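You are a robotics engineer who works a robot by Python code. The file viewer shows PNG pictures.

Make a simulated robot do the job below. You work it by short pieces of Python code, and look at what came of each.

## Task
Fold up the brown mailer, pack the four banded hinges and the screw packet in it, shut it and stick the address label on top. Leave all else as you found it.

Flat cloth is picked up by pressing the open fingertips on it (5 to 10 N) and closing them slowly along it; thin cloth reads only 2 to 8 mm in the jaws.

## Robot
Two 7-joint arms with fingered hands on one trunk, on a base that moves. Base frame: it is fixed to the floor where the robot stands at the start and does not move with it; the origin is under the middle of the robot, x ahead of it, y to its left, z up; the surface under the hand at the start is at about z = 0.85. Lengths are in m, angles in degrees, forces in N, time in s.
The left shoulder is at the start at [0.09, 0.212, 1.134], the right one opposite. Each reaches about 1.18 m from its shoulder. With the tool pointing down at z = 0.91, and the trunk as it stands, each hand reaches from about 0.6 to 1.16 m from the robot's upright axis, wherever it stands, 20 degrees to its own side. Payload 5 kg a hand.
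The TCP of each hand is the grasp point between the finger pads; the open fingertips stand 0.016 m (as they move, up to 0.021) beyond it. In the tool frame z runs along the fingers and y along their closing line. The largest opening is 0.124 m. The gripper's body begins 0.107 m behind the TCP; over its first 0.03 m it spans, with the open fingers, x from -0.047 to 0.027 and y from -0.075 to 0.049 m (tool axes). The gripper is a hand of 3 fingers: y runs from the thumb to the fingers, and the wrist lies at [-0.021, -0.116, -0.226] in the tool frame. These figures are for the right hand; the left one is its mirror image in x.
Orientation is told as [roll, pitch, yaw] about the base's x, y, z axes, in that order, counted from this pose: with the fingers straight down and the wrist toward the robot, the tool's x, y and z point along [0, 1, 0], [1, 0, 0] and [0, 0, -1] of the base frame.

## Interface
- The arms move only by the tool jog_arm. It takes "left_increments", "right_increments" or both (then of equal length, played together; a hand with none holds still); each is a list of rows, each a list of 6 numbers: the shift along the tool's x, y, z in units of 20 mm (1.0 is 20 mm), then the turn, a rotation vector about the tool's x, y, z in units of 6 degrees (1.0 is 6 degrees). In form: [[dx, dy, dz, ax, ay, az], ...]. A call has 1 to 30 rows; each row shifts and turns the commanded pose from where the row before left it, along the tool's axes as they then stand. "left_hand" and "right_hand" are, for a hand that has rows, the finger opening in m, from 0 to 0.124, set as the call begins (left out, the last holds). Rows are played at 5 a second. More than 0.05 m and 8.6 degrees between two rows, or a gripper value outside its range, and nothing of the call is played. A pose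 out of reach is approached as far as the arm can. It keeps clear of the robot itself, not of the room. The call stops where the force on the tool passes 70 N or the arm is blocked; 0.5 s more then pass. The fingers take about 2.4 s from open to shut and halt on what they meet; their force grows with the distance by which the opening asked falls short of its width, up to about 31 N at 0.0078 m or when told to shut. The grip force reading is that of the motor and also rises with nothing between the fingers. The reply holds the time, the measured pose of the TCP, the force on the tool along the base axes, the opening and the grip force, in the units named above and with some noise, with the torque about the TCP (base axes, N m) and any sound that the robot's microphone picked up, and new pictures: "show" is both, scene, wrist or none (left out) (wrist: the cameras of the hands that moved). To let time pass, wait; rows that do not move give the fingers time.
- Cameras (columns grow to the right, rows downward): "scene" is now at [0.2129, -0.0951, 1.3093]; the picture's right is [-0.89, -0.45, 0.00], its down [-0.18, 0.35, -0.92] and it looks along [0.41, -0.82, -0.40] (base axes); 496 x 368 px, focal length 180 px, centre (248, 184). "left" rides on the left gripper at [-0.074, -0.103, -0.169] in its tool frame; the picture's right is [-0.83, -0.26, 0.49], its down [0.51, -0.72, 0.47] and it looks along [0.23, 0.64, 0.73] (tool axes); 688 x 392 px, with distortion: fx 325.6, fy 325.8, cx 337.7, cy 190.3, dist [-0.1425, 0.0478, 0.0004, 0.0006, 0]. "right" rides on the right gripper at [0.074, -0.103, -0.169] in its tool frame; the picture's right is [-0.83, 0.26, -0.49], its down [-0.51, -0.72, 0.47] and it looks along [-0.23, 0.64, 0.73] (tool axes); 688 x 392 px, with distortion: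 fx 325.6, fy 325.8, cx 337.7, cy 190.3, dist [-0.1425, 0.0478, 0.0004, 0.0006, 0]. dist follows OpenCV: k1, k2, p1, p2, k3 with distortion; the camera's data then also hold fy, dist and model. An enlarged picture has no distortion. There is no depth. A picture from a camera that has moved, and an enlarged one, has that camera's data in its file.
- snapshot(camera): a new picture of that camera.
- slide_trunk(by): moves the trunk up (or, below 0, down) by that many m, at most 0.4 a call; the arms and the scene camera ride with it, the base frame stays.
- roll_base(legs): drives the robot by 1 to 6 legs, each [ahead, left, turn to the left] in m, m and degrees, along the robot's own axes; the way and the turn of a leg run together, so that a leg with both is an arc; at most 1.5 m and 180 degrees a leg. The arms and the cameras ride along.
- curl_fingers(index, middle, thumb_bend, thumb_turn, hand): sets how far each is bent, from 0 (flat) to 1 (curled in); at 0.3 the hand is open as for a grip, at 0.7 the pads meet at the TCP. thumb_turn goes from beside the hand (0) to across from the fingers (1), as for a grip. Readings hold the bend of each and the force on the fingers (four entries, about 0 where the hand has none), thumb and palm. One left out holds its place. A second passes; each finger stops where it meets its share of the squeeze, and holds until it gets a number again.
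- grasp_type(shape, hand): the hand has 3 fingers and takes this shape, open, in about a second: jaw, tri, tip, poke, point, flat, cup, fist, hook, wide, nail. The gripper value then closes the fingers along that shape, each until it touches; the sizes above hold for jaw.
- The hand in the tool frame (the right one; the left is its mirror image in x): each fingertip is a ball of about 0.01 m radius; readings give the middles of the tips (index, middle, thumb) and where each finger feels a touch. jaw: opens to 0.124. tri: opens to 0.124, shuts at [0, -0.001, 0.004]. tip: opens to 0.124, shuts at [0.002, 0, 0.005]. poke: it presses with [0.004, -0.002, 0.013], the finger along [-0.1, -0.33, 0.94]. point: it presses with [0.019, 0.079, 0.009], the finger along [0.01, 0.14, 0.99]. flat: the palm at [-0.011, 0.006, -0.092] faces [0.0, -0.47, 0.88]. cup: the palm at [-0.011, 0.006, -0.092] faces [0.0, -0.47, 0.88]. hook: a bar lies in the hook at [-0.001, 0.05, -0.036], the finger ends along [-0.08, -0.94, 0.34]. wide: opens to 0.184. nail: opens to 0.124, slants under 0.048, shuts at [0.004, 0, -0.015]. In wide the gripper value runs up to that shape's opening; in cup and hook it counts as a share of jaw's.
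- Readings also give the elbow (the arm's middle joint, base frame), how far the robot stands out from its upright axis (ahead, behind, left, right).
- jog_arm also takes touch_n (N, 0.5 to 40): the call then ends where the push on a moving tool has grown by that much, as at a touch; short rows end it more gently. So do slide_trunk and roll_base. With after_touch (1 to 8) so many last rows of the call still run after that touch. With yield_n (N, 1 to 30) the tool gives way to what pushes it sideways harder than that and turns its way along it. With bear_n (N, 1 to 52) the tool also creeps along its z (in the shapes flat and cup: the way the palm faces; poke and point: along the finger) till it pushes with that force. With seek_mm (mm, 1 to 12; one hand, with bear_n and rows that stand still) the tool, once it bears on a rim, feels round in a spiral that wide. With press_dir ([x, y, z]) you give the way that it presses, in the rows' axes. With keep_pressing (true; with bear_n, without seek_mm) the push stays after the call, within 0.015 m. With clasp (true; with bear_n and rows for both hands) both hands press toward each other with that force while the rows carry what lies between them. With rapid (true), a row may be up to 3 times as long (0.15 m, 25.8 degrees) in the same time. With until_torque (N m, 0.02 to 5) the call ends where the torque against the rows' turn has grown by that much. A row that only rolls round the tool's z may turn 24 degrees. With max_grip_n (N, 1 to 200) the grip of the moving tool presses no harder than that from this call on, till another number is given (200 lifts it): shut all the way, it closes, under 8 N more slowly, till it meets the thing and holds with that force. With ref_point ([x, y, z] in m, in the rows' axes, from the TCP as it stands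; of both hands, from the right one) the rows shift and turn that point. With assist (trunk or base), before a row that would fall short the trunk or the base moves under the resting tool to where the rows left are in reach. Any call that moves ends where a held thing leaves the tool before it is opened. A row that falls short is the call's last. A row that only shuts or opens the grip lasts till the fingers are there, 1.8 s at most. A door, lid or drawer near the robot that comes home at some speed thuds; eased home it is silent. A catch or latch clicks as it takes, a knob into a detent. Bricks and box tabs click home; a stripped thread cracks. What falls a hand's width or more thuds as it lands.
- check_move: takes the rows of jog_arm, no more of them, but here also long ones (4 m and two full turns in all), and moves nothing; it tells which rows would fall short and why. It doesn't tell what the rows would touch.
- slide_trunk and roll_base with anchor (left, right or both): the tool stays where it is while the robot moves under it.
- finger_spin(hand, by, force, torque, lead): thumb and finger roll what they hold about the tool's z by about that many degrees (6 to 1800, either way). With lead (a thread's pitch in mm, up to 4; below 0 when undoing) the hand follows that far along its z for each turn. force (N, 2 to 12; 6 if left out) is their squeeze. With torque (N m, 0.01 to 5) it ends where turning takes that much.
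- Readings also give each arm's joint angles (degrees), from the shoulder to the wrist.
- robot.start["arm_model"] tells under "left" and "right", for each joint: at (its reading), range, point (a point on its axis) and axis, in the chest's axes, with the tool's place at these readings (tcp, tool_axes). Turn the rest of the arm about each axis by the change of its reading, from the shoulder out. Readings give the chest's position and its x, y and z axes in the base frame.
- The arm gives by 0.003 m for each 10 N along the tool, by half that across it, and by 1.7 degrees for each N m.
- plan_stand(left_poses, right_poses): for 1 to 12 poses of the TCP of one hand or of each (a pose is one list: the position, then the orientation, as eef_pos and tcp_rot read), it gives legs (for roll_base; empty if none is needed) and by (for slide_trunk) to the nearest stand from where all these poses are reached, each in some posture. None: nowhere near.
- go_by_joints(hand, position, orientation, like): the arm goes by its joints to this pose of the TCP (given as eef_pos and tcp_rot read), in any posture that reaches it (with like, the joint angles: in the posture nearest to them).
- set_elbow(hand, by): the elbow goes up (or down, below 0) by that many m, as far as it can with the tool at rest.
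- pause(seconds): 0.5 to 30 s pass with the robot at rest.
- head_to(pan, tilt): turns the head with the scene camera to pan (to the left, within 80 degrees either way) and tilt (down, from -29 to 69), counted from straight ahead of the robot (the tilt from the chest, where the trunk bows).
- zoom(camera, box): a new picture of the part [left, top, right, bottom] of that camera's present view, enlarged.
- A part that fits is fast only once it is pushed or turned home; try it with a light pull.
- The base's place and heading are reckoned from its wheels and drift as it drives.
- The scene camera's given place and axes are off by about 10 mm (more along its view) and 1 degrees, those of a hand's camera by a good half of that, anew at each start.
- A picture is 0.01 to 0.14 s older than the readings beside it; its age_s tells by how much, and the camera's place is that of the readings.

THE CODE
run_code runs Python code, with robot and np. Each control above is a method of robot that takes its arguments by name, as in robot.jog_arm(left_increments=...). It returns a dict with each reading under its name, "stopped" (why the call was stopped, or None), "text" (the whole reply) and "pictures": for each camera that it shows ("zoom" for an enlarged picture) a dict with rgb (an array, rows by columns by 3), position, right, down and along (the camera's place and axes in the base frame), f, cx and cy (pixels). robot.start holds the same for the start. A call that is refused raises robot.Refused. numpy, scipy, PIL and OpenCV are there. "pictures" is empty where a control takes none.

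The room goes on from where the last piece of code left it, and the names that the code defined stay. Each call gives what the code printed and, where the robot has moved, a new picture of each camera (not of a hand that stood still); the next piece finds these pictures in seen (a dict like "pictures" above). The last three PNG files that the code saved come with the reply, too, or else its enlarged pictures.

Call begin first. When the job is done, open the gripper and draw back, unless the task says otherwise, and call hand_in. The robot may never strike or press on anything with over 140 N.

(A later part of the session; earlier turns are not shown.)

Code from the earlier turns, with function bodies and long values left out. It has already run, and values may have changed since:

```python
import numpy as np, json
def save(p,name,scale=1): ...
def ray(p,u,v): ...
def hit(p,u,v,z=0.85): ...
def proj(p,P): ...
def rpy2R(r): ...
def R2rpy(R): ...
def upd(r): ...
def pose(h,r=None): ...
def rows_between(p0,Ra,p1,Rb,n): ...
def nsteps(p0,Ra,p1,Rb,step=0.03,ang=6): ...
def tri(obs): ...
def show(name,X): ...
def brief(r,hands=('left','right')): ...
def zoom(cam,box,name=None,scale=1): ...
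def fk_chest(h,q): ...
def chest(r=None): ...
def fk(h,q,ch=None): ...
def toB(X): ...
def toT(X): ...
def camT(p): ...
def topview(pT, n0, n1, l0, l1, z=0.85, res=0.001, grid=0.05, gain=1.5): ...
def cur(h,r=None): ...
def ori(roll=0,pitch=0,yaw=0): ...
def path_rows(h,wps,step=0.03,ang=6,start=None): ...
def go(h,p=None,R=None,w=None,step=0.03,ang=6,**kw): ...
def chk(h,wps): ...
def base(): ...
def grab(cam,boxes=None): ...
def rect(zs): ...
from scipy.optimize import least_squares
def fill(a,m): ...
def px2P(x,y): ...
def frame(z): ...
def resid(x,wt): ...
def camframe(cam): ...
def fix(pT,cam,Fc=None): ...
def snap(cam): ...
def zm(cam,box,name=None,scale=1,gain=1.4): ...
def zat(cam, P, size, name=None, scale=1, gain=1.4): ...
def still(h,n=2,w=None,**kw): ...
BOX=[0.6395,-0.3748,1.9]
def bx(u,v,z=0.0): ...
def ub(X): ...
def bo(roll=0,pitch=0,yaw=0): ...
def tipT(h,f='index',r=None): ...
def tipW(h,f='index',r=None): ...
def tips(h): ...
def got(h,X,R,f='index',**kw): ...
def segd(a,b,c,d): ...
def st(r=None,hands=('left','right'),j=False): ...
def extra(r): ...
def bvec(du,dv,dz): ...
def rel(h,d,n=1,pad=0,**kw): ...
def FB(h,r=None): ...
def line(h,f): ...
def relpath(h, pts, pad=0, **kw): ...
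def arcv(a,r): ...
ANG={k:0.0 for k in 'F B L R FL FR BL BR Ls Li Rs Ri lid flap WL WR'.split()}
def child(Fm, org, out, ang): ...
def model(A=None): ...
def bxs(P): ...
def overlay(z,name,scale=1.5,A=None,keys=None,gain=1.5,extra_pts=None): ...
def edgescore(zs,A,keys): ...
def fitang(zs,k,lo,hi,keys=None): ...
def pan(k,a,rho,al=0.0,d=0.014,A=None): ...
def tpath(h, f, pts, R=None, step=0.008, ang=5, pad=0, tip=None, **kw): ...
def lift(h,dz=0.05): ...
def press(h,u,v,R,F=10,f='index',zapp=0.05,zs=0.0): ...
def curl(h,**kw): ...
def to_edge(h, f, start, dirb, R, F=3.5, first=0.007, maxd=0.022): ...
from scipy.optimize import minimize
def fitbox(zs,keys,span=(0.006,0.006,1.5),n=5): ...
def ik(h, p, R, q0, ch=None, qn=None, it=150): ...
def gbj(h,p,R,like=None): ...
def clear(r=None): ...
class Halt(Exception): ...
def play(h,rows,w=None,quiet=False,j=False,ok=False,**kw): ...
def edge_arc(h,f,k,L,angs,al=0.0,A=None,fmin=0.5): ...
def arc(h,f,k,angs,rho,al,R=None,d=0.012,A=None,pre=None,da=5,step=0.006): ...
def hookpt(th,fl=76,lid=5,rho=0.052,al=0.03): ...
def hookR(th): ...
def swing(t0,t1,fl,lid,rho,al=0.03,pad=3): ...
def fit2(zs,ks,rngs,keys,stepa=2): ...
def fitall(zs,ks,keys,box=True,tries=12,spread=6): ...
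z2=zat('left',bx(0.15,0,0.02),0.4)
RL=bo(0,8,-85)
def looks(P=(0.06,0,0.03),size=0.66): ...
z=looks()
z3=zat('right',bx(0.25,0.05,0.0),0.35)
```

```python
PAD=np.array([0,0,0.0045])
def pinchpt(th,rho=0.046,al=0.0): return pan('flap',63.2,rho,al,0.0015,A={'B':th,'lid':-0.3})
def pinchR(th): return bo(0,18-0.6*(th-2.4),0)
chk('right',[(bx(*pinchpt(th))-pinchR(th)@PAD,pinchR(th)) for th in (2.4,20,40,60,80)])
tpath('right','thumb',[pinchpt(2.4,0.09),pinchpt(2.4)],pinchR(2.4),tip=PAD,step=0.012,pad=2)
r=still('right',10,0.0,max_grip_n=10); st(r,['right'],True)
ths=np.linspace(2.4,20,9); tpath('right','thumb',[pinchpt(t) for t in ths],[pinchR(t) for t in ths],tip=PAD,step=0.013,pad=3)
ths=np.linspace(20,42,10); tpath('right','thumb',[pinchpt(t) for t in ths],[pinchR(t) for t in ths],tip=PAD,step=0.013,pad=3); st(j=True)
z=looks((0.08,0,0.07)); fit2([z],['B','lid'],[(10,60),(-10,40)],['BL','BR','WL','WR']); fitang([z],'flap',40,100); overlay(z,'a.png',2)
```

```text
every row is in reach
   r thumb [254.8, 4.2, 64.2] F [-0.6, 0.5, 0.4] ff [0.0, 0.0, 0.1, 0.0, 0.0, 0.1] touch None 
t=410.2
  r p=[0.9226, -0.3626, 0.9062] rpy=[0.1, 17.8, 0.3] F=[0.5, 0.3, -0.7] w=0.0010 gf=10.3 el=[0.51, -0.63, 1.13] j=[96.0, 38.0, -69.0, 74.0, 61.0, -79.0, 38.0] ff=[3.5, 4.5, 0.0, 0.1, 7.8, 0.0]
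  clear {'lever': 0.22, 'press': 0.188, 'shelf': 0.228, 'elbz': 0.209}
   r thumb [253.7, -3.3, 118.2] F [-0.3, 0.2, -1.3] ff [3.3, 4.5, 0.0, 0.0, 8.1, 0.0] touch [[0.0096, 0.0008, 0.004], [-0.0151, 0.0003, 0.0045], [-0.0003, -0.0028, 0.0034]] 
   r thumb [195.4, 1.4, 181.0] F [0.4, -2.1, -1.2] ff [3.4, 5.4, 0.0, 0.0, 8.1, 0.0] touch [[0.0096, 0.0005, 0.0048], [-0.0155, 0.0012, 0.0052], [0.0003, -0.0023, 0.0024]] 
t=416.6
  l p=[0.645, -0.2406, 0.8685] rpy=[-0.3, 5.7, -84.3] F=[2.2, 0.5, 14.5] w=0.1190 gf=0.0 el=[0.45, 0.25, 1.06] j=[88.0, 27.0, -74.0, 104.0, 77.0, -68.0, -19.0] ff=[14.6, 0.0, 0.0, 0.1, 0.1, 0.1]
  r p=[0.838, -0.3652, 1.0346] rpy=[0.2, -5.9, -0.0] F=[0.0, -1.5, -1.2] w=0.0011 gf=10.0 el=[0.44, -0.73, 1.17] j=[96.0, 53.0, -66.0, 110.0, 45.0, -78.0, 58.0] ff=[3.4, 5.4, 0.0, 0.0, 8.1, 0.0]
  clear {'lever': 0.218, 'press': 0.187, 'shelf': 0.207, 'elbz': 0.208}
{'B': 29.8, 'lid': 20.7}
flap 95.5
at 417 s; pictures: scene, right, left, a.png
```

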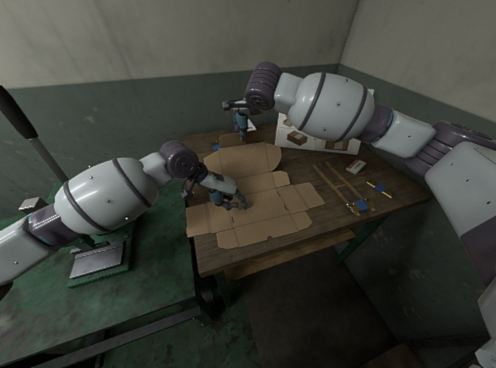

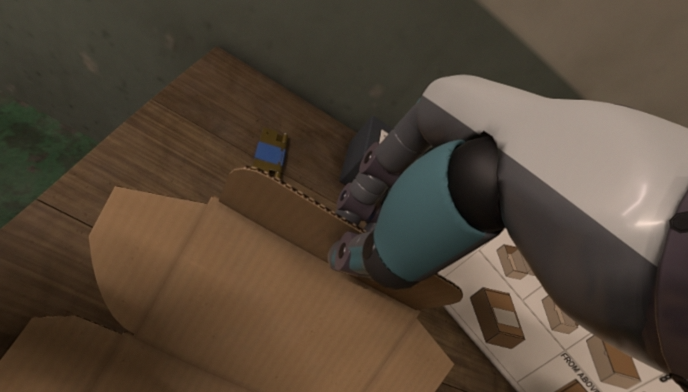

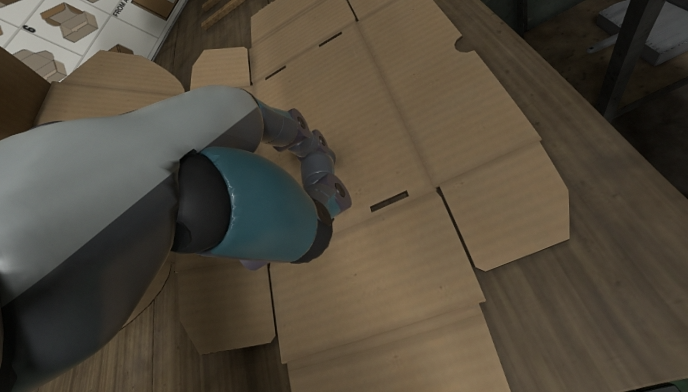

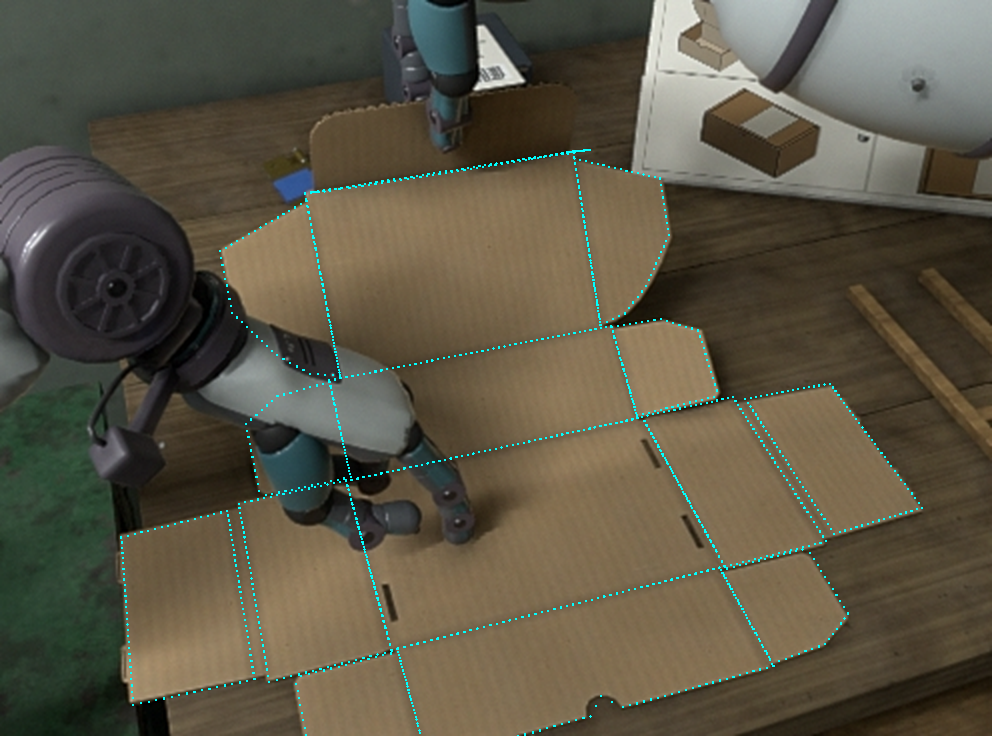

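```python
def pinchR(th): return bo(0,18-0.6*(th-2.4),0)
chk('right',[(bx(*pinchpt(th))-pinchR(th)@PAD,pinchR(th)) for th in (50,60,70,80,88)])
ths=np.linspace(42,65,10); tpath('right','thumb',[pinchpt(t) for t in ths],[pinchR(t) for t in ths],tip=PAD,step=0.013,pad=3); st(j=True)
ANG['flap']=55
z=looks((0.08,0,0.09)); fit2([z],['B','lid'],[(40,70),(0,40)],['BL','BR','WL','WR']); overlay(z,'a.png',2)
```

```text
right hand would fall short: row 5 (row 5: joint 4 at its end (1 is at the shoulder); short by 0.014 m and 2.0 degrees; the last pose is in reach with the trunk moved by 0.05 m; with assist the robot looks for a place from which the rows are in reach)
   r thumb [115.9, 1.0, 223.1] F [1.2, 1.9, -0.4] ff [3.7, 5.6, 0.1, 0.0, 8.5, 0.0] touch [[0.0093, 0.0012, 0.0053], [-0.0151, 0.0005, 0.0058], [-0.0003, -0.0035, 0.0016]] 
t=419.3
  l p=[0.6449, -0.2397, 0.8683] rpy=[-0.5, 5.7, -84.5] F=[0.4, 0.7, 14.7] w=0.0000 gf=0.0 el=[0.45, 0.25, 1.06] j=[88.0, 27.0, -74.0, 103.0, 77.0, -68.0, -19.0] ff=[14.7, 0.0, 0.0, 0.1, 0.1, 0.1]
  r p=[0.7577, -0.3673, 1.0786] rpy=[-0.1, -19.6, 0.4] F=[1.5, 2.3, -1.2] w=0.0011 gf=10.1 el=[0.38, -0.78, 1.17] j=[92.0, 62.0, -64.0, 129.0, 32.0, -79.0, 69.0] ff=[3.7, 5.6, 0.1, 0.0, 8.5, 0.0]
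  clear {'lever': 0.219, 'press': 0.187, 'shelf': 0.187, 'elbz': 0.208}
{'B': 60.7, 'lid': 11.8}
at 419 s; pictures: scene, right, left, a.png
```

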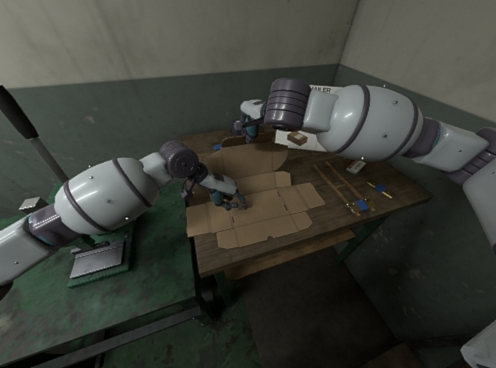

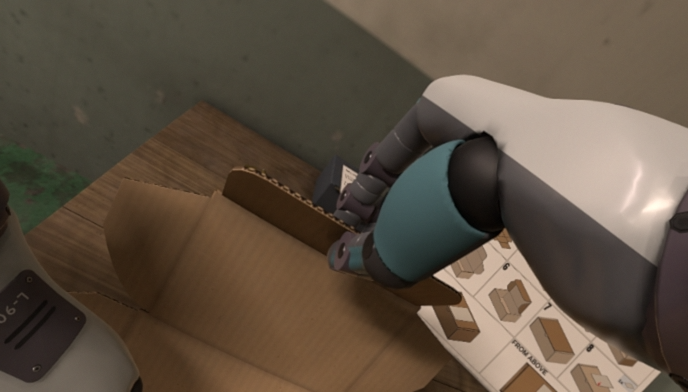

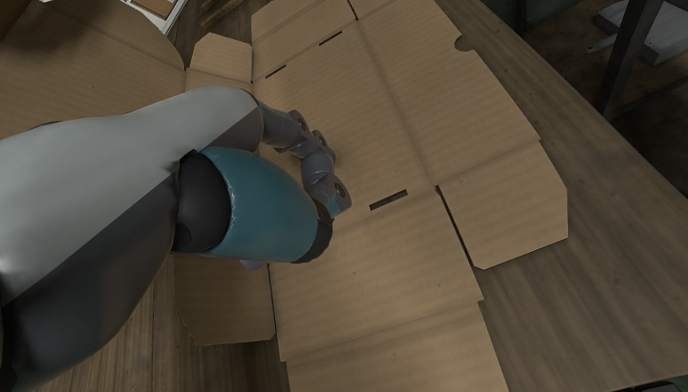

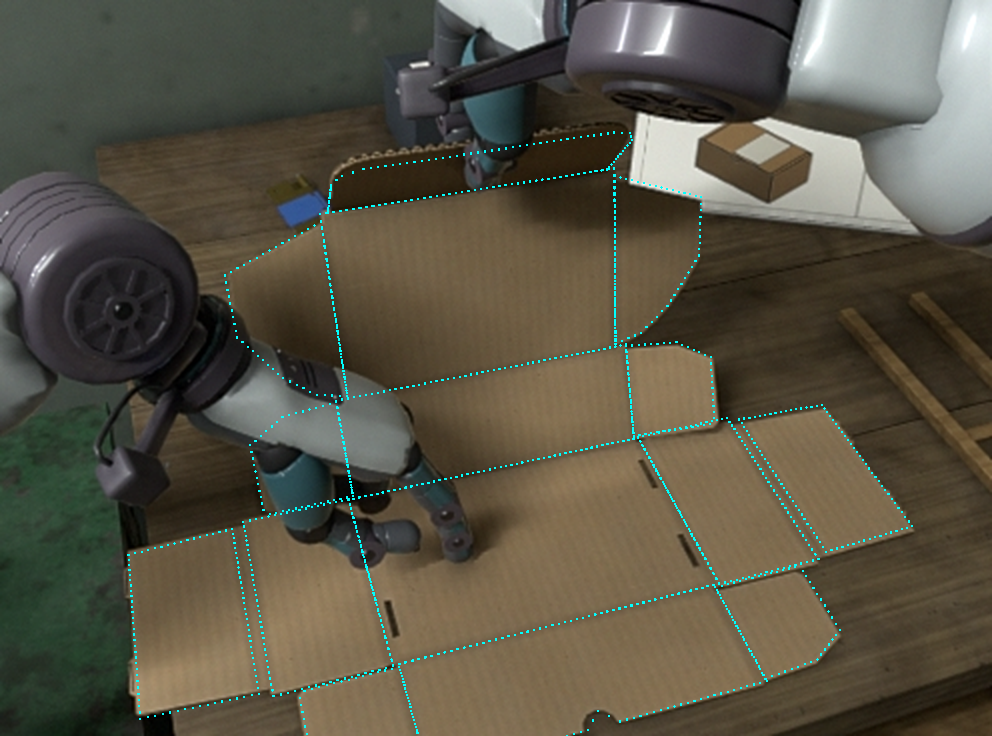

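```python
def pp(th,fl): return pan('flap',fl,0.046,0,0.0015,A={'B':th,'lid':-0.3})
ths=np.linspace(65,87,10); fls=np.linspace(63.2,72,10); Rs=[bo(0,p,0) for p in np.linspace(-19.6,-21,10)]
chk('right',[(bx(*pp(t,f))-R@PAD,R) for t,f,R in zip(ths,fls,Rs)])
tpath('right','thumb',[pp(t,f) for t,f in zip(ths,fls)],Rs,tip=PAD,step=0.013,pad=3); st(j=True)
z=looks((0.05,0,0.09)); fit2([z],['B','lid'],[(60,100),(0,40)],['BL','BR','WL','WR']); overlay(z,'a.png',1.6)
ths=np.linspace(87,52,12); Rs=[bo(0,p,0) for p in np.linspace(-21,-12,12)]
tpath('right','thumb',[pp(t,f) for t,f in zip(ths,np.linspace(72,64,12))],Rs,tip=PAD,step=0.015,pad=2)
r=still('right',6,0.10); lift('right',0.06)
z=looks((0.08,0,0.07)); fit2([z],['B','lid'],[(20,70),(-20,20)],['BL','BR','WL','WR']); fitang([z],'flap',30,80); overlay(z,'b.png',1.6)
```

```text
every row is in reach
   r thumb [25.2, 1.8, 221.0] F [1.3, 6.6, 4.9] ff [5.0, 9.6, 0.0, 0.0, 10.8, 0.0] touch [[0.0083, 0.0031, 0.0073], [-0.0189, 0.0042, 0.0109], [0.001, -0.0077, -0.008]] 
t=422.2
  l p=[0.6444, -0.2402, 0.8683] rpy=[-0.4, 5.7, -84.3] F=[0.7, -1.0, 14.5] w=0.0000 gf=0.1 el=[0.45, 0.24, 1.06] j=[88.0, 27.0, -74.0, 103.0, 77.0, -68.0, -19.0] ff=[14.2, 0.0, 0.1, 0.1, 0.0, 0.1]
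  r p=[0.6655, -0.3651, 1.0783] rpy=[-0.4, -21.3, 0.4] F=[0.6, 5.2, 5.0] w=0.0012 gf=10.4 el=[0.35, -0.8, 1.18] j=[90.0, 67.0, -64.0, 142.0, 29.0, -84.0, 76.0] ff=[5.0, 9.6, 0.0, 0.0, 10.8, 0.0]
  clear {'lever': 0.22, 'press': 0.189, 'shelf': 0.173, 'elbz': 0.21}
{'B': 67.0, 'lid': 39.0}
   r thumb [164.4, -1.6, 199.3] F [1.0, 2.4, 0.8] ff [3.5, 5.1, 0.0, 0.0, 7.8, 0.0] touch [[0.0082, 0.0024, 0.0053], [-0.0165, 0.0015, 0.0058], [-0.0008, -0.0022, 0.0029]] 
{'B': 60.1, 'lid': -19.4}
flap 63.0
at 430 s; pictures: scene, right, left, a.png, b.png
```

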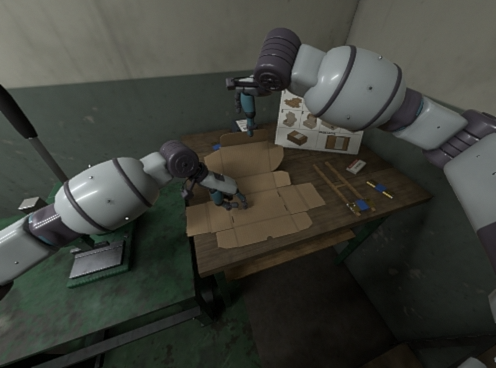

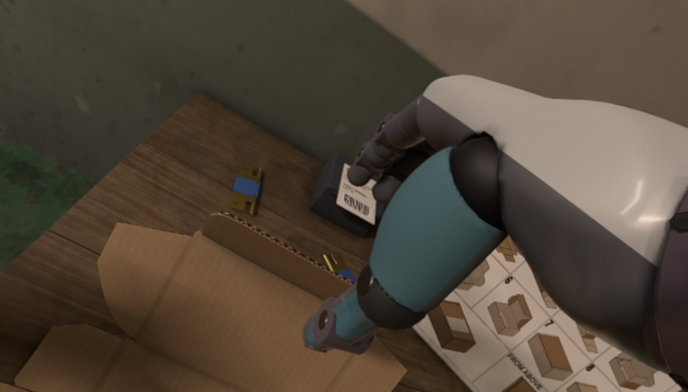

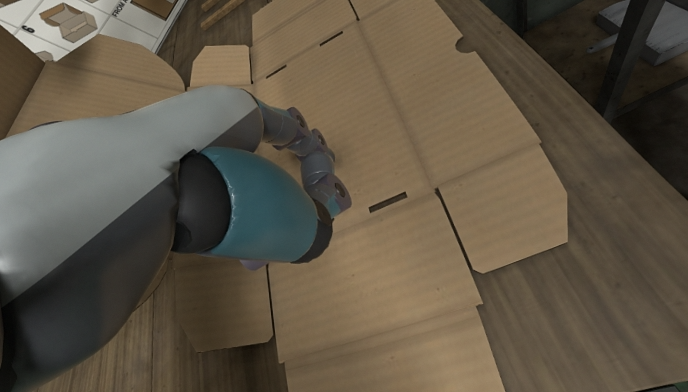

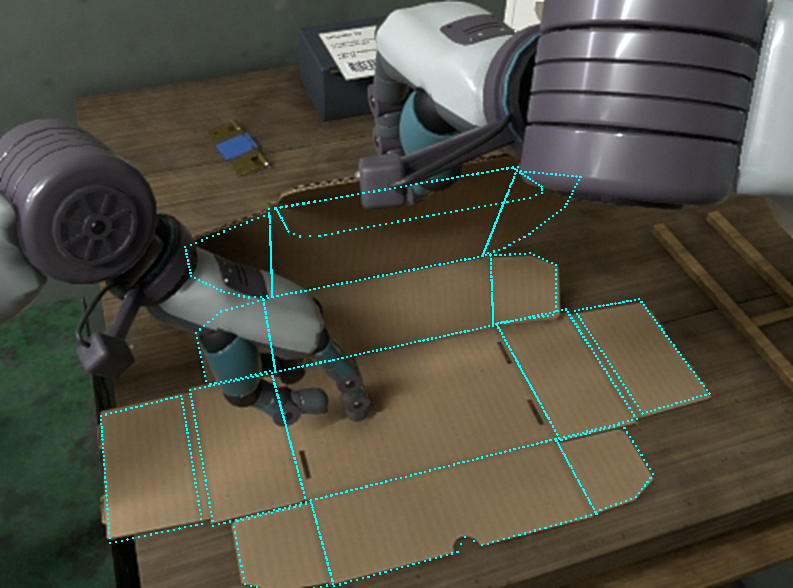

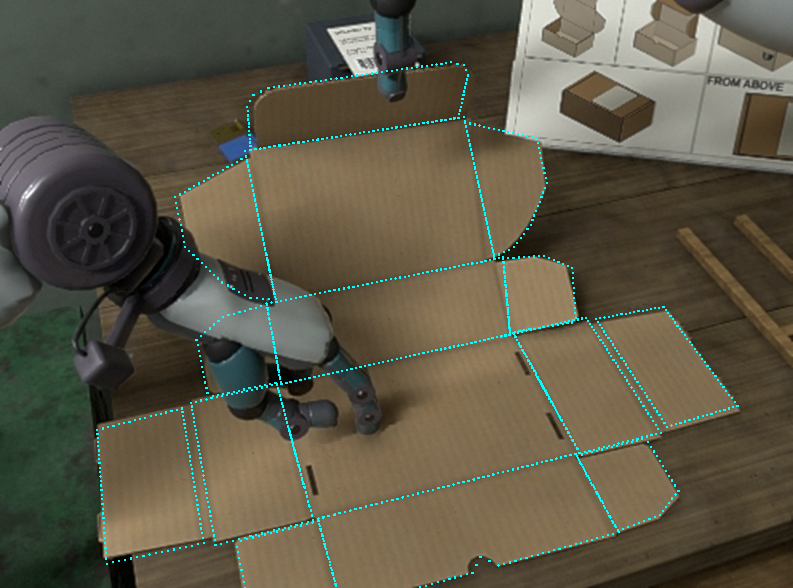

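```python
z2=zat('left',bx(0.10,-0.12,0.03),0.25); z3=zat('right',bx(0.13,0.11,0.05),0.3); z=looks((0.12,0,0.07),0.5)
fit2([z,z2,z3],['B','lid'],[(20,70),(-20,30)],['BL','BR','WL','WR']); fitang([z,z3],'flap',30,80)
overlay(z,'a.png',1.6); overlay(z2,'b.png',1.3); overlay(z3,'c.png',1.3)
```

```text
{'B': 65.3, 'lid': -27.2}
flap 65.0
at 430 s; pictures: a.png, b.png, c.png
```

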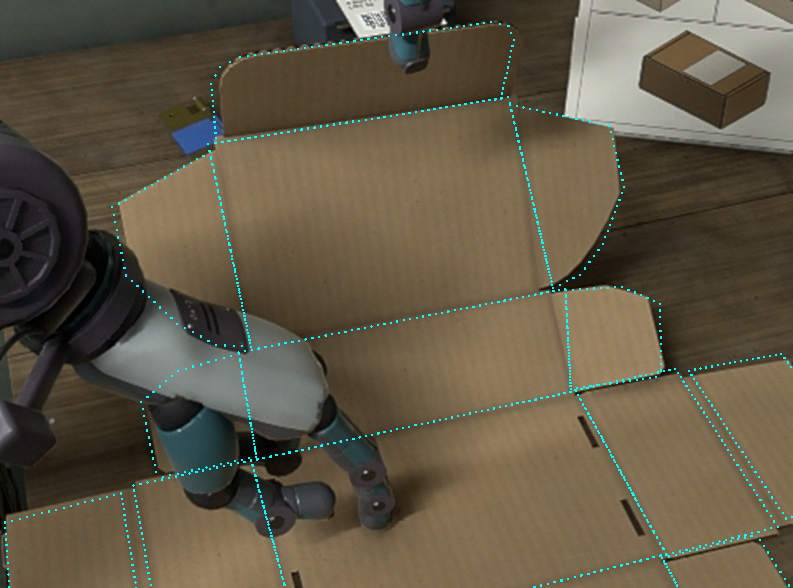

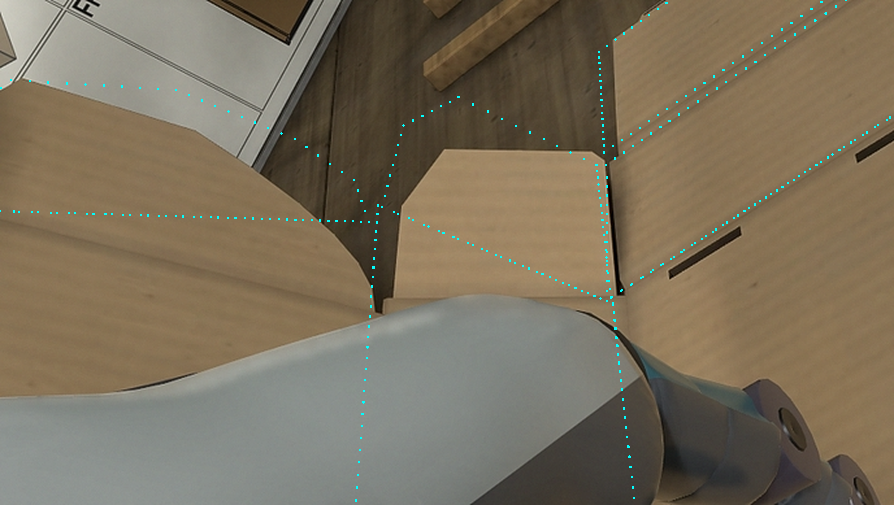

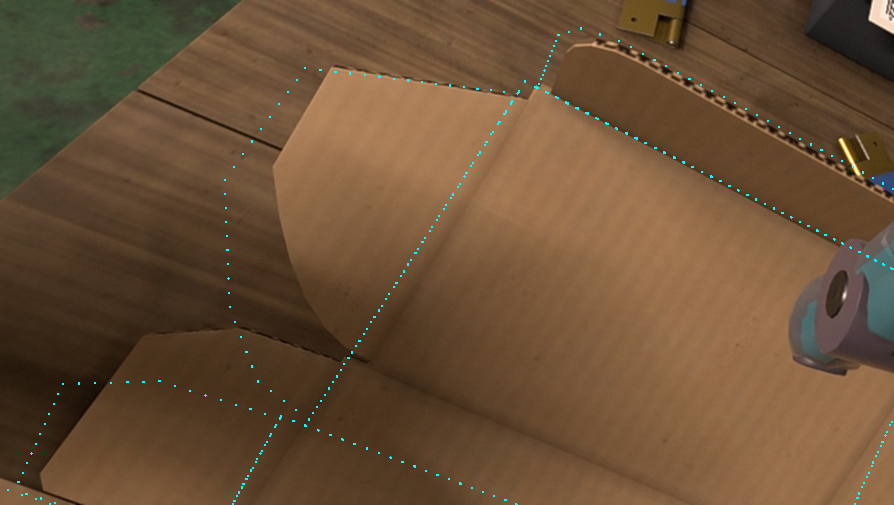

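```python
def fitpts(obs,ks,box=False):
    b0=list(BOX)
    def res(x):
        if box: BOX[:]=[b0[0]+x[-3]*0.001,b0[1]+x[-2]*0.001,b0[2]+x[-1]]
        M=model(dict(zip(ks,x)))[1]; e=[]
        for z,s,k,i,u,v in obs:
            P=bxs(M[k][i]); d=(P[0]-z['position'])@z['along']; e+=list((proj(z,P)[0]-np.array([u,v])/s)*d/z['f']*1000)
        return np.array(e)
    s=least_squares(res,[ANG[k] for k in ks]+([0,0,0] if box else [])); e=res(s.x)
    for k,a in zip(ks,s.x): ANG[k]=round(float(a),1)
    BOX[:]=[round(float(BOX[0]),4),round(float(BOX[1]),4),round(float(BOX[2]),2)]
    print('BOX',BOX,{k:ANG[k] for k in ks},'err mm',np.abs(e).reshape(-1,2).max(1).round(1))
fitpts([(z2,1.3,'BR',3,445,150),(z2,1.3,'BR',4,402,205),(z2,1.3,'BR',5,395,297),(z2,1.3,'WR',4,22,80),(z2,1.3,'WR',3,196,130),(z3,1.3,'WL',4,333,68),(z3,1.3,'WL',3,273,168),(z3,1.3,'BL',3,143,335),(z3,1.3,'BL',4,237,327),(z3,1.3,'lid',1,538,88)],['B','lid','BR','WL','WR'],box=True)
fitang([z,z3],'flap',30,80)
overlay(z,'a.png',1.6); overlay(z3,'c.png',1.3)
```

```text
BOX [0.6296, -0.3681, -1.09] {'B': 34.5, 'lid': 21.8, 'BR': 12.0, 'WL': 1.0, 'WR': 0.3} err mm [1.  0.4 1.1 1.2 0.3 0.8 1.1 1.3 1.3 0.5]
flap 47.0
at 430 s; pictures: a.png, c.png
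```

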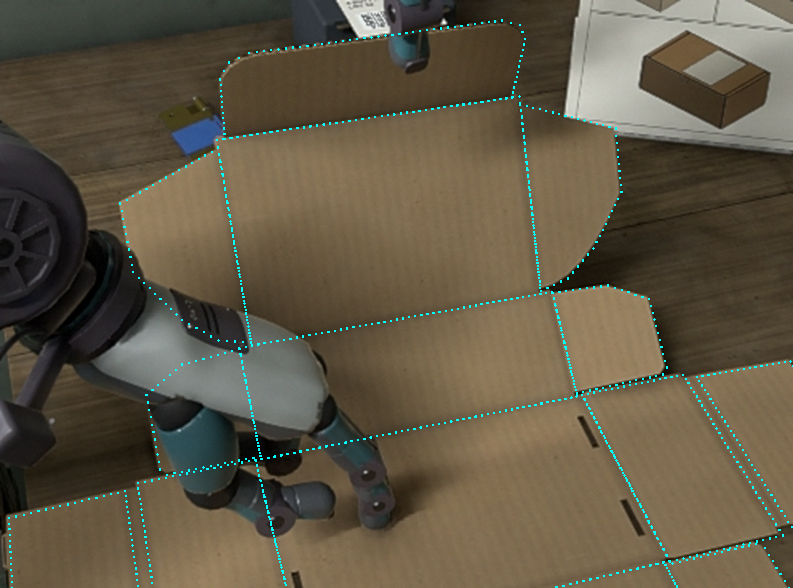

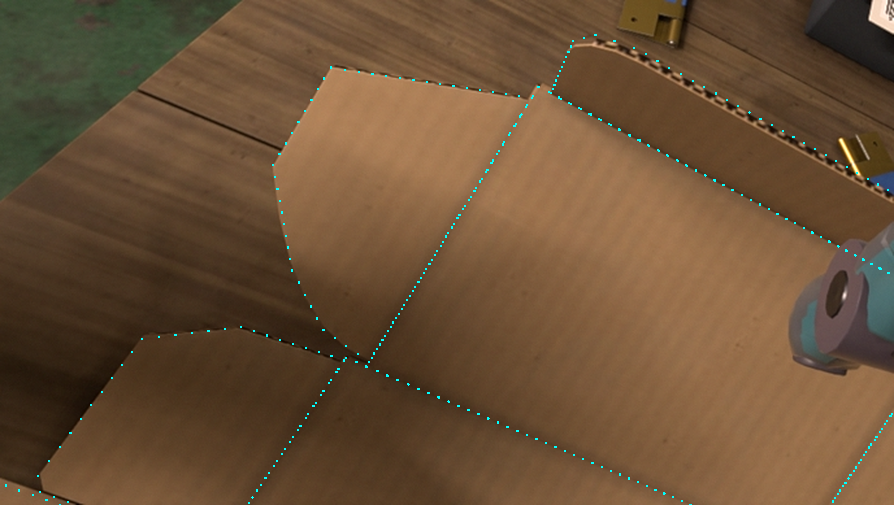

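```python
lift('left',0.05)
tpath('left','index',[[-0.015,0.12,0.07]],bo(0,4,-85),step=0.02)
press('left',-0.015,0.173,bo(0,4,-85),14,zapp=0.06)
r=still('right',6,0.124)
z2=zat('left',bx(0.0,-0.05,0.0),0.5); z=looks((0.06,0,0.05),0.66)
fitall([z,z2],['B','lid'],['F','FL','FR','R','Ri','BR','BL','WR','WL'],spread=1.5); overlay(z,'a.png',1.6)
def lidpt(th,la,rho=0.092,al=0.035): return pan('lid',la,rho,al,0.012,A={'B':th})
seq=[(34.5,14,30),(34.5,22,30),(48,31,26),(62,40,22),(80,40,18),(102,40,14)]
chk('right',[(bx(*lidpt(t,l))-bo(0,p,0)@tipT('right'),bo(0,p,0)) for t,l,p in seq])
for t,l,p in seq: print(lidpt(t,l).round(3))
tips('right')
```

```text
l index [-12.7, 122.3, 67.6] F [-0.1, 0.9, 0.7] ff [0.1, 0.0, 0.0, 0.1, 0.0, 0.0] touch None 
   l index [-17.6, 170.8, 19.4] F [-1.2, -0.3, -0.7] ff [0.0, 0.0, 0.0, 0.1, 0.0, 0.1] touch None 
   l index [-17.1, 170.1, 10.9] F [0.6, 2.6, 7.9] ff [11.5, 0.1, 0.0, 0.0, 0.0, 0.1] touch [[-0.0199, 0.0827, 0.0067], None, None] 
BOX [0.6301, -0.3655, -1.26] {'B': 35.1, 'lid': 21.5}
every row is in reach
[0.197 0.035 0.105]
[0.188 0.035 0.114]
[0.145 0.035 0.145]
[0.094 0.035 0.159]
[0.044 0.035 0.16 ]
[-0.013  0.035  0.14 ]
   right tips(box mm): [[246.1, 9.8, 273.7], [247.9, -14.1, 272.4], [105.7, -2.1, 246.7]] ff [0.0, 0.0, 0.1, 0.0, 0.0, 0.1] bend [0.3, 0.3, 0.3, 0.97]
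at 440 s; pictures: scene, right, left, a.png
```

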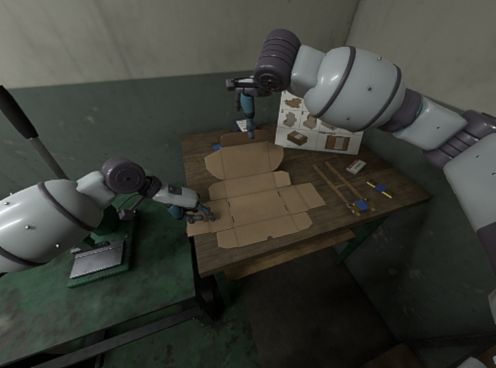

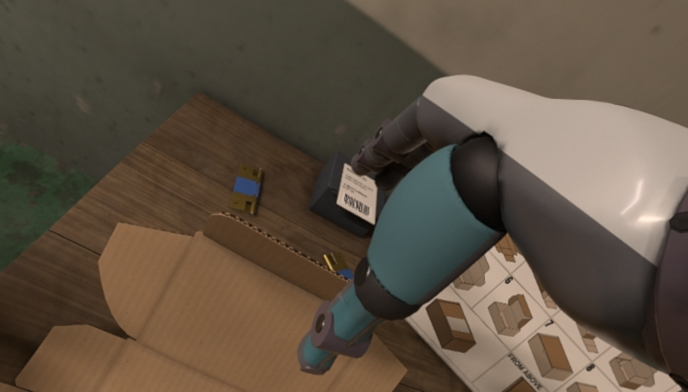

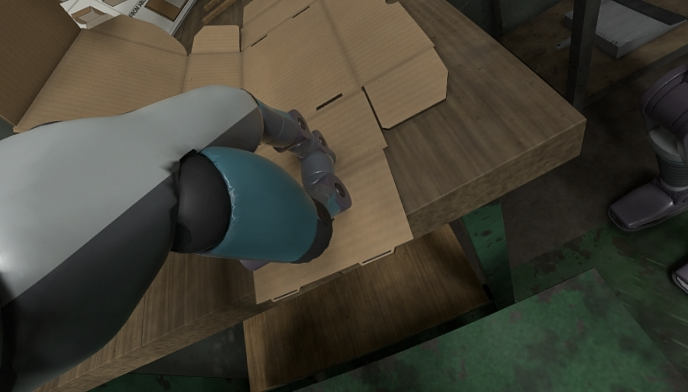

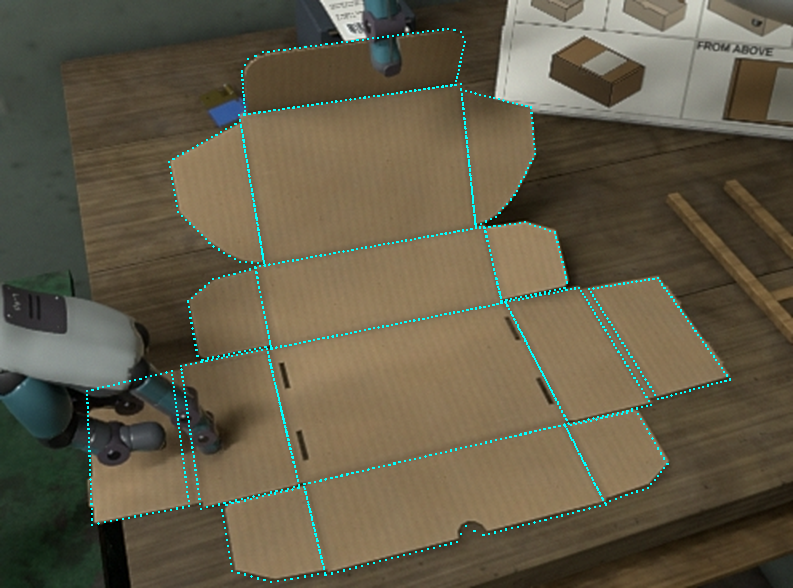

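```python
tpath('right','index',[[0.265,0.035,0.26],[0.25,0.035,0.17],lidpt(34.5,14,0.102)],[bo(0,10,0),bo(0,30,0),bo(0,30,0)],step=0.015,pad=2)
def runseq(seq,rho):
    return tpath('right','index',[lidpt(t,l,rho) for t,l,p in seq],[bo(0,p,0) for t,l,p in seq],step=0.010,pad=3)
runseq([(34.5,22,30),(41,27,28),(48,31,26),(55,36,24),(62,40,22)],0.10)
z2=zat('left',bx(0.06,-0.1,0.04),0.3); fitang([z2],'B',40,90,['BR']); overlay(z2,'a.png',1.2,keys=['BR','B'])
runseq([(70,40,20),(80,40,18),(90,40,16),(100,40,14)],0.096); line('left','index')
z2=zat('left',bx(0.06,-0.1,0.04),0.3); fitang([z2],'B',60,120,['BR']); overlay(z2,'b.png',1.2,keys=['BR','B'])
```

```text
r index [201.5, 33.8, 111.5] F [0.1, -0.0, -0.1] ff [0.1, 0.1, 0.0, 0.0, 0.0, 0.0] touch None 
   r index [79.2, 36.1, 169.8] F [0.9, -0.3, -0.3] ff [0.9, 0.0, 0.0, 0.0, 0.0, 0.0] touch [[0.0086, 0.0508, 0.0119], None, None] 
B 76.0
   r index [-5.2, 33.8, 144.0] F [0.3, -0.3, 0.7] ff [1.0, 0.0, 0.0, 0.0, 0.1, 0.0] touch [[0.0085, 0.0567, 0.0138], None, None] 
   l index [-18.7, 167.9, 10.3] F [0.4, 2.2, 13.7] ff [13.3, 0.0, 0.1, 0.1, 0.0, 0.0] touch [[-0.0193, 0.0825, 0.0067], None, None] 
B 115.0
at 452 s; pictures: scene, right, left, a.png, b.png
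```

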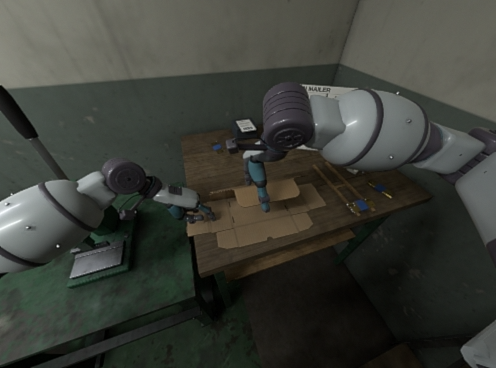

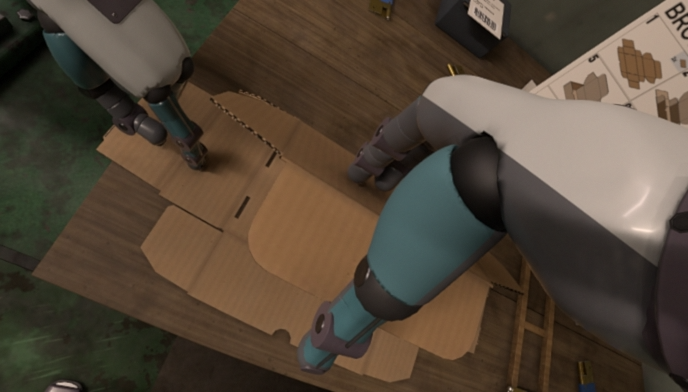

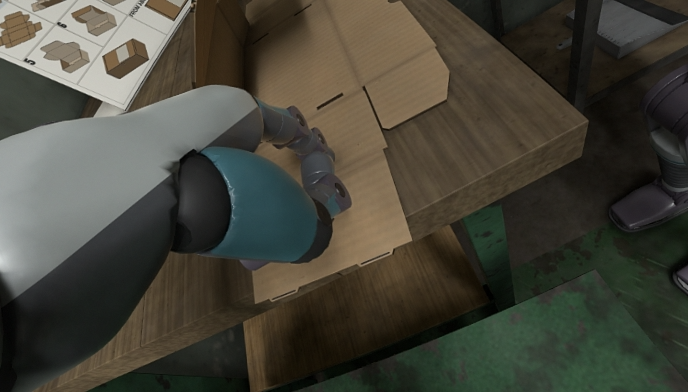

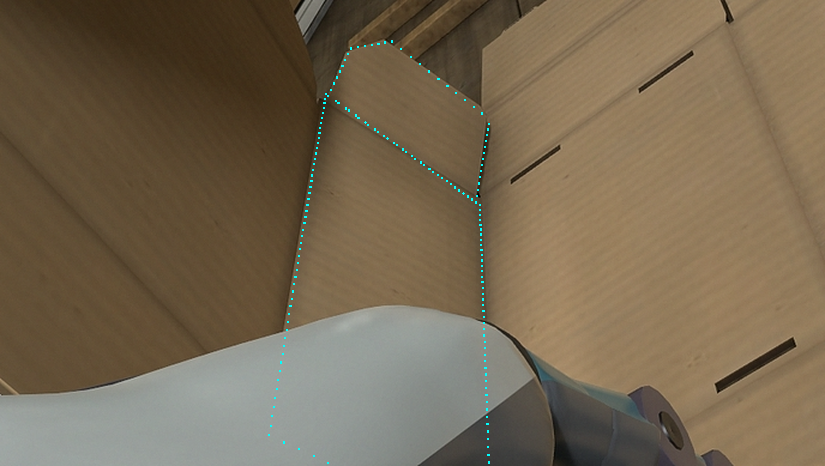

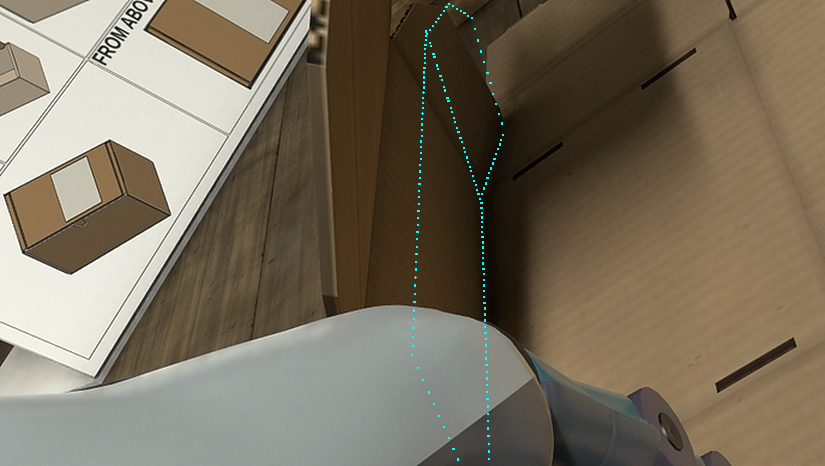

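```python
seq=[(106,38,18),(114,38,22),(122,38,26),(130,37,30),(136,36,32)]
chk('right',[(bx(*lidpt(t,l,0.092))-bo(0,p,0)@tipT('right'),bo(0,p,0)) for t,l,p in seq])
runseq(seq,0.092); st(j=True)
z2=zat('left',bx(0.04,0.0,0.04),0.35); z3=zat('right',bx(0.0,0.12,0.04),0.25); overlay(z2,'a.png',1.2,A={'B':136,'lid':36}); overlay(z3,'b.png',1.2,A={'B':136,'lid':36})
```

```text
every row is in reach
   r index [-67.9, 34.1, 74.5] F [1.1, -0.1, 1.2] ff [0.0, 1.5, 0.0, 0.0, 0.1, 0.0] touch [None, [-0.0097, 0.0737, 0.0159], None] 
t=457.1
  l p=[0.6298, -0.1194, 0.8629] rpy=[-0.4, 1.7, -86.3] F=[1.1, 1.3, 13.7] w=0.1191 gf=0.1 el=[0.38, 0.34, 1.06] j=[83.0, 41.0, -69.0, 109.0, 85.0, -65.0, -32.0] ff=[14.0, 0.1, 0.1, 0.0, 0.0, 0.1]
  r p=[0.507, -0.3363, 0.9642] rpy=[-0.3, 31.7, -1.4] F=[0.4, 0.0, 1.2] w=0.1180 gf=0.1 el=[0.39, -0.77, 1.15] j=[88.0, 60.0, -66.0, 135.0, 76.0, -99.0, 77.0] ff=[0.0, 1.5, 0.0, 0.0, 0.1, 0.0]
  clear {'lever': 0.19, 'press': 0.175, 'shelf': 0.189, 'elbz': 0.21}
at 457 s; pictures: scene, right, a.png, b.png
```

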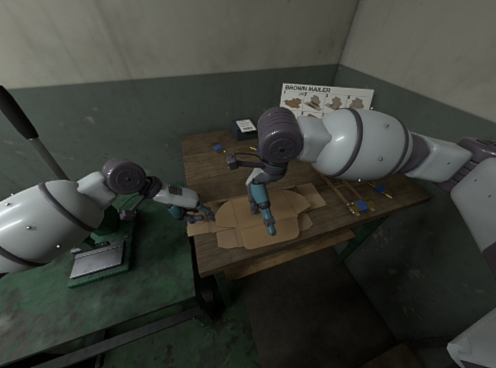

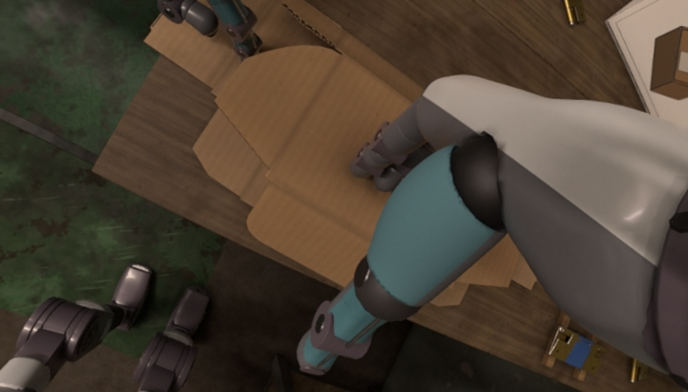

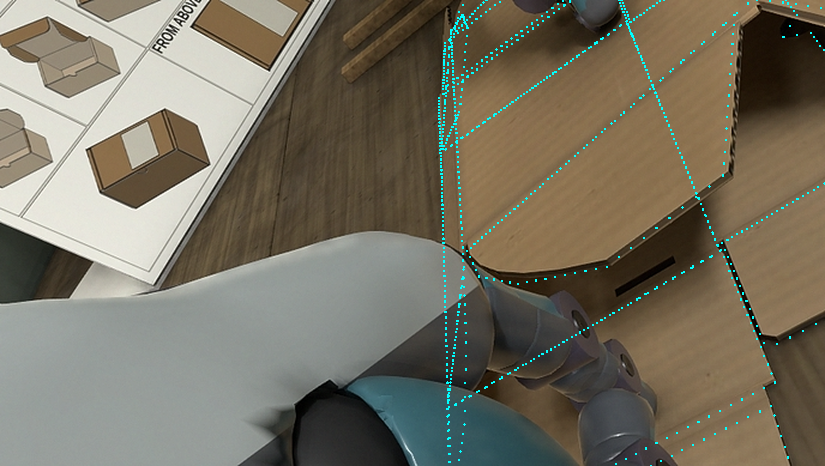

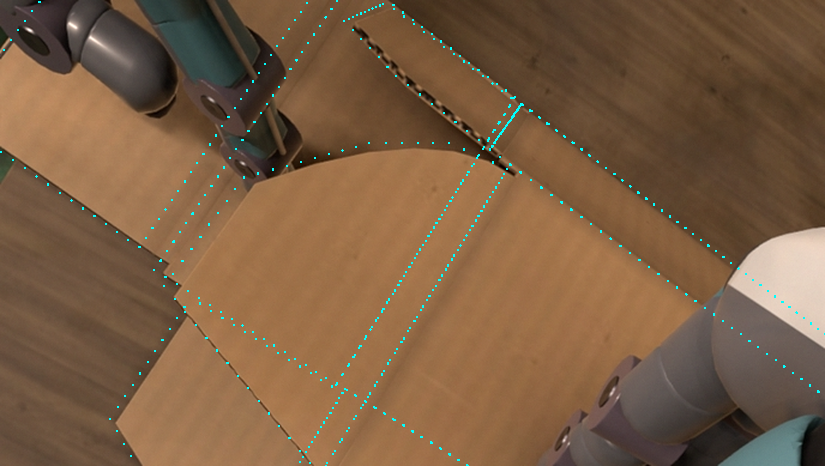

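```python
runseq([(125,33,28),(112,30,24),(100,26,20),(90,22,16),(80,18,14)],0.094)
p=ub(tipW('right')); tpath('right','index',[p+[0.03,0,0.03],p+[0.04,0,0.11]],bo(0,10,0),step=0.015)
r=go('right',bx(0.05,-0.20,0.24),bo(0,0,60),step=0.02,j=True)
z2=zat('left',bx(0.06,-0.1,0.04),0.3); fitang([z2],'B',70,120,['BR']); 
z3=zat('right',bx(0.05,0.0,0.08),0.5); z=looks((0.03,0,0.07),0.66); fitang([z,z3],'lid',0,50,['WL','WR']); fitang([z,z3],'flap',30,70)
overlay(z,'a.png',1.6); overlay(z2,'b.png',1.2,keys=['BR','B']); overlay(z3,'c.png',1.3)
```

```text
r index [78.9, 35.3, 168.3] F [0.3, 0.4, -0.1] ff [0.0, 0.0, 0.1, 0.1, 0.1, 0.1] touch None 
   r index [118.1, 37.0, 277.5] F [0.5, -0.0, -0.6] ff [0.1, 0.0, 0.0, 0.1, 0.1, 0.1] touch None 
t=467.0
  r p=[0.6779, -0.5692, 1.0898] rpy=[-0.2, -0.2, 58.8] F=[-0.3, 0.1, -0.2] w=0.1185 gf=0.0 el=[0.24, -0.86, 1.23] j=[84.0, 82.0, -49.0, 108.0, 108.0, -68.0, -32.0] ff=[0.0, 0.0, 0.0, 0.0, 0.1, 0.1]
  clear {'lever': 0.188, 'press': 0.173, 'shelf': 0.127, 'elbz': 0.21}
B 105.0
lid 16.0
flap 49.5
at 467 s; pictures: scene, right, left, a.png, b.png, c.png
```

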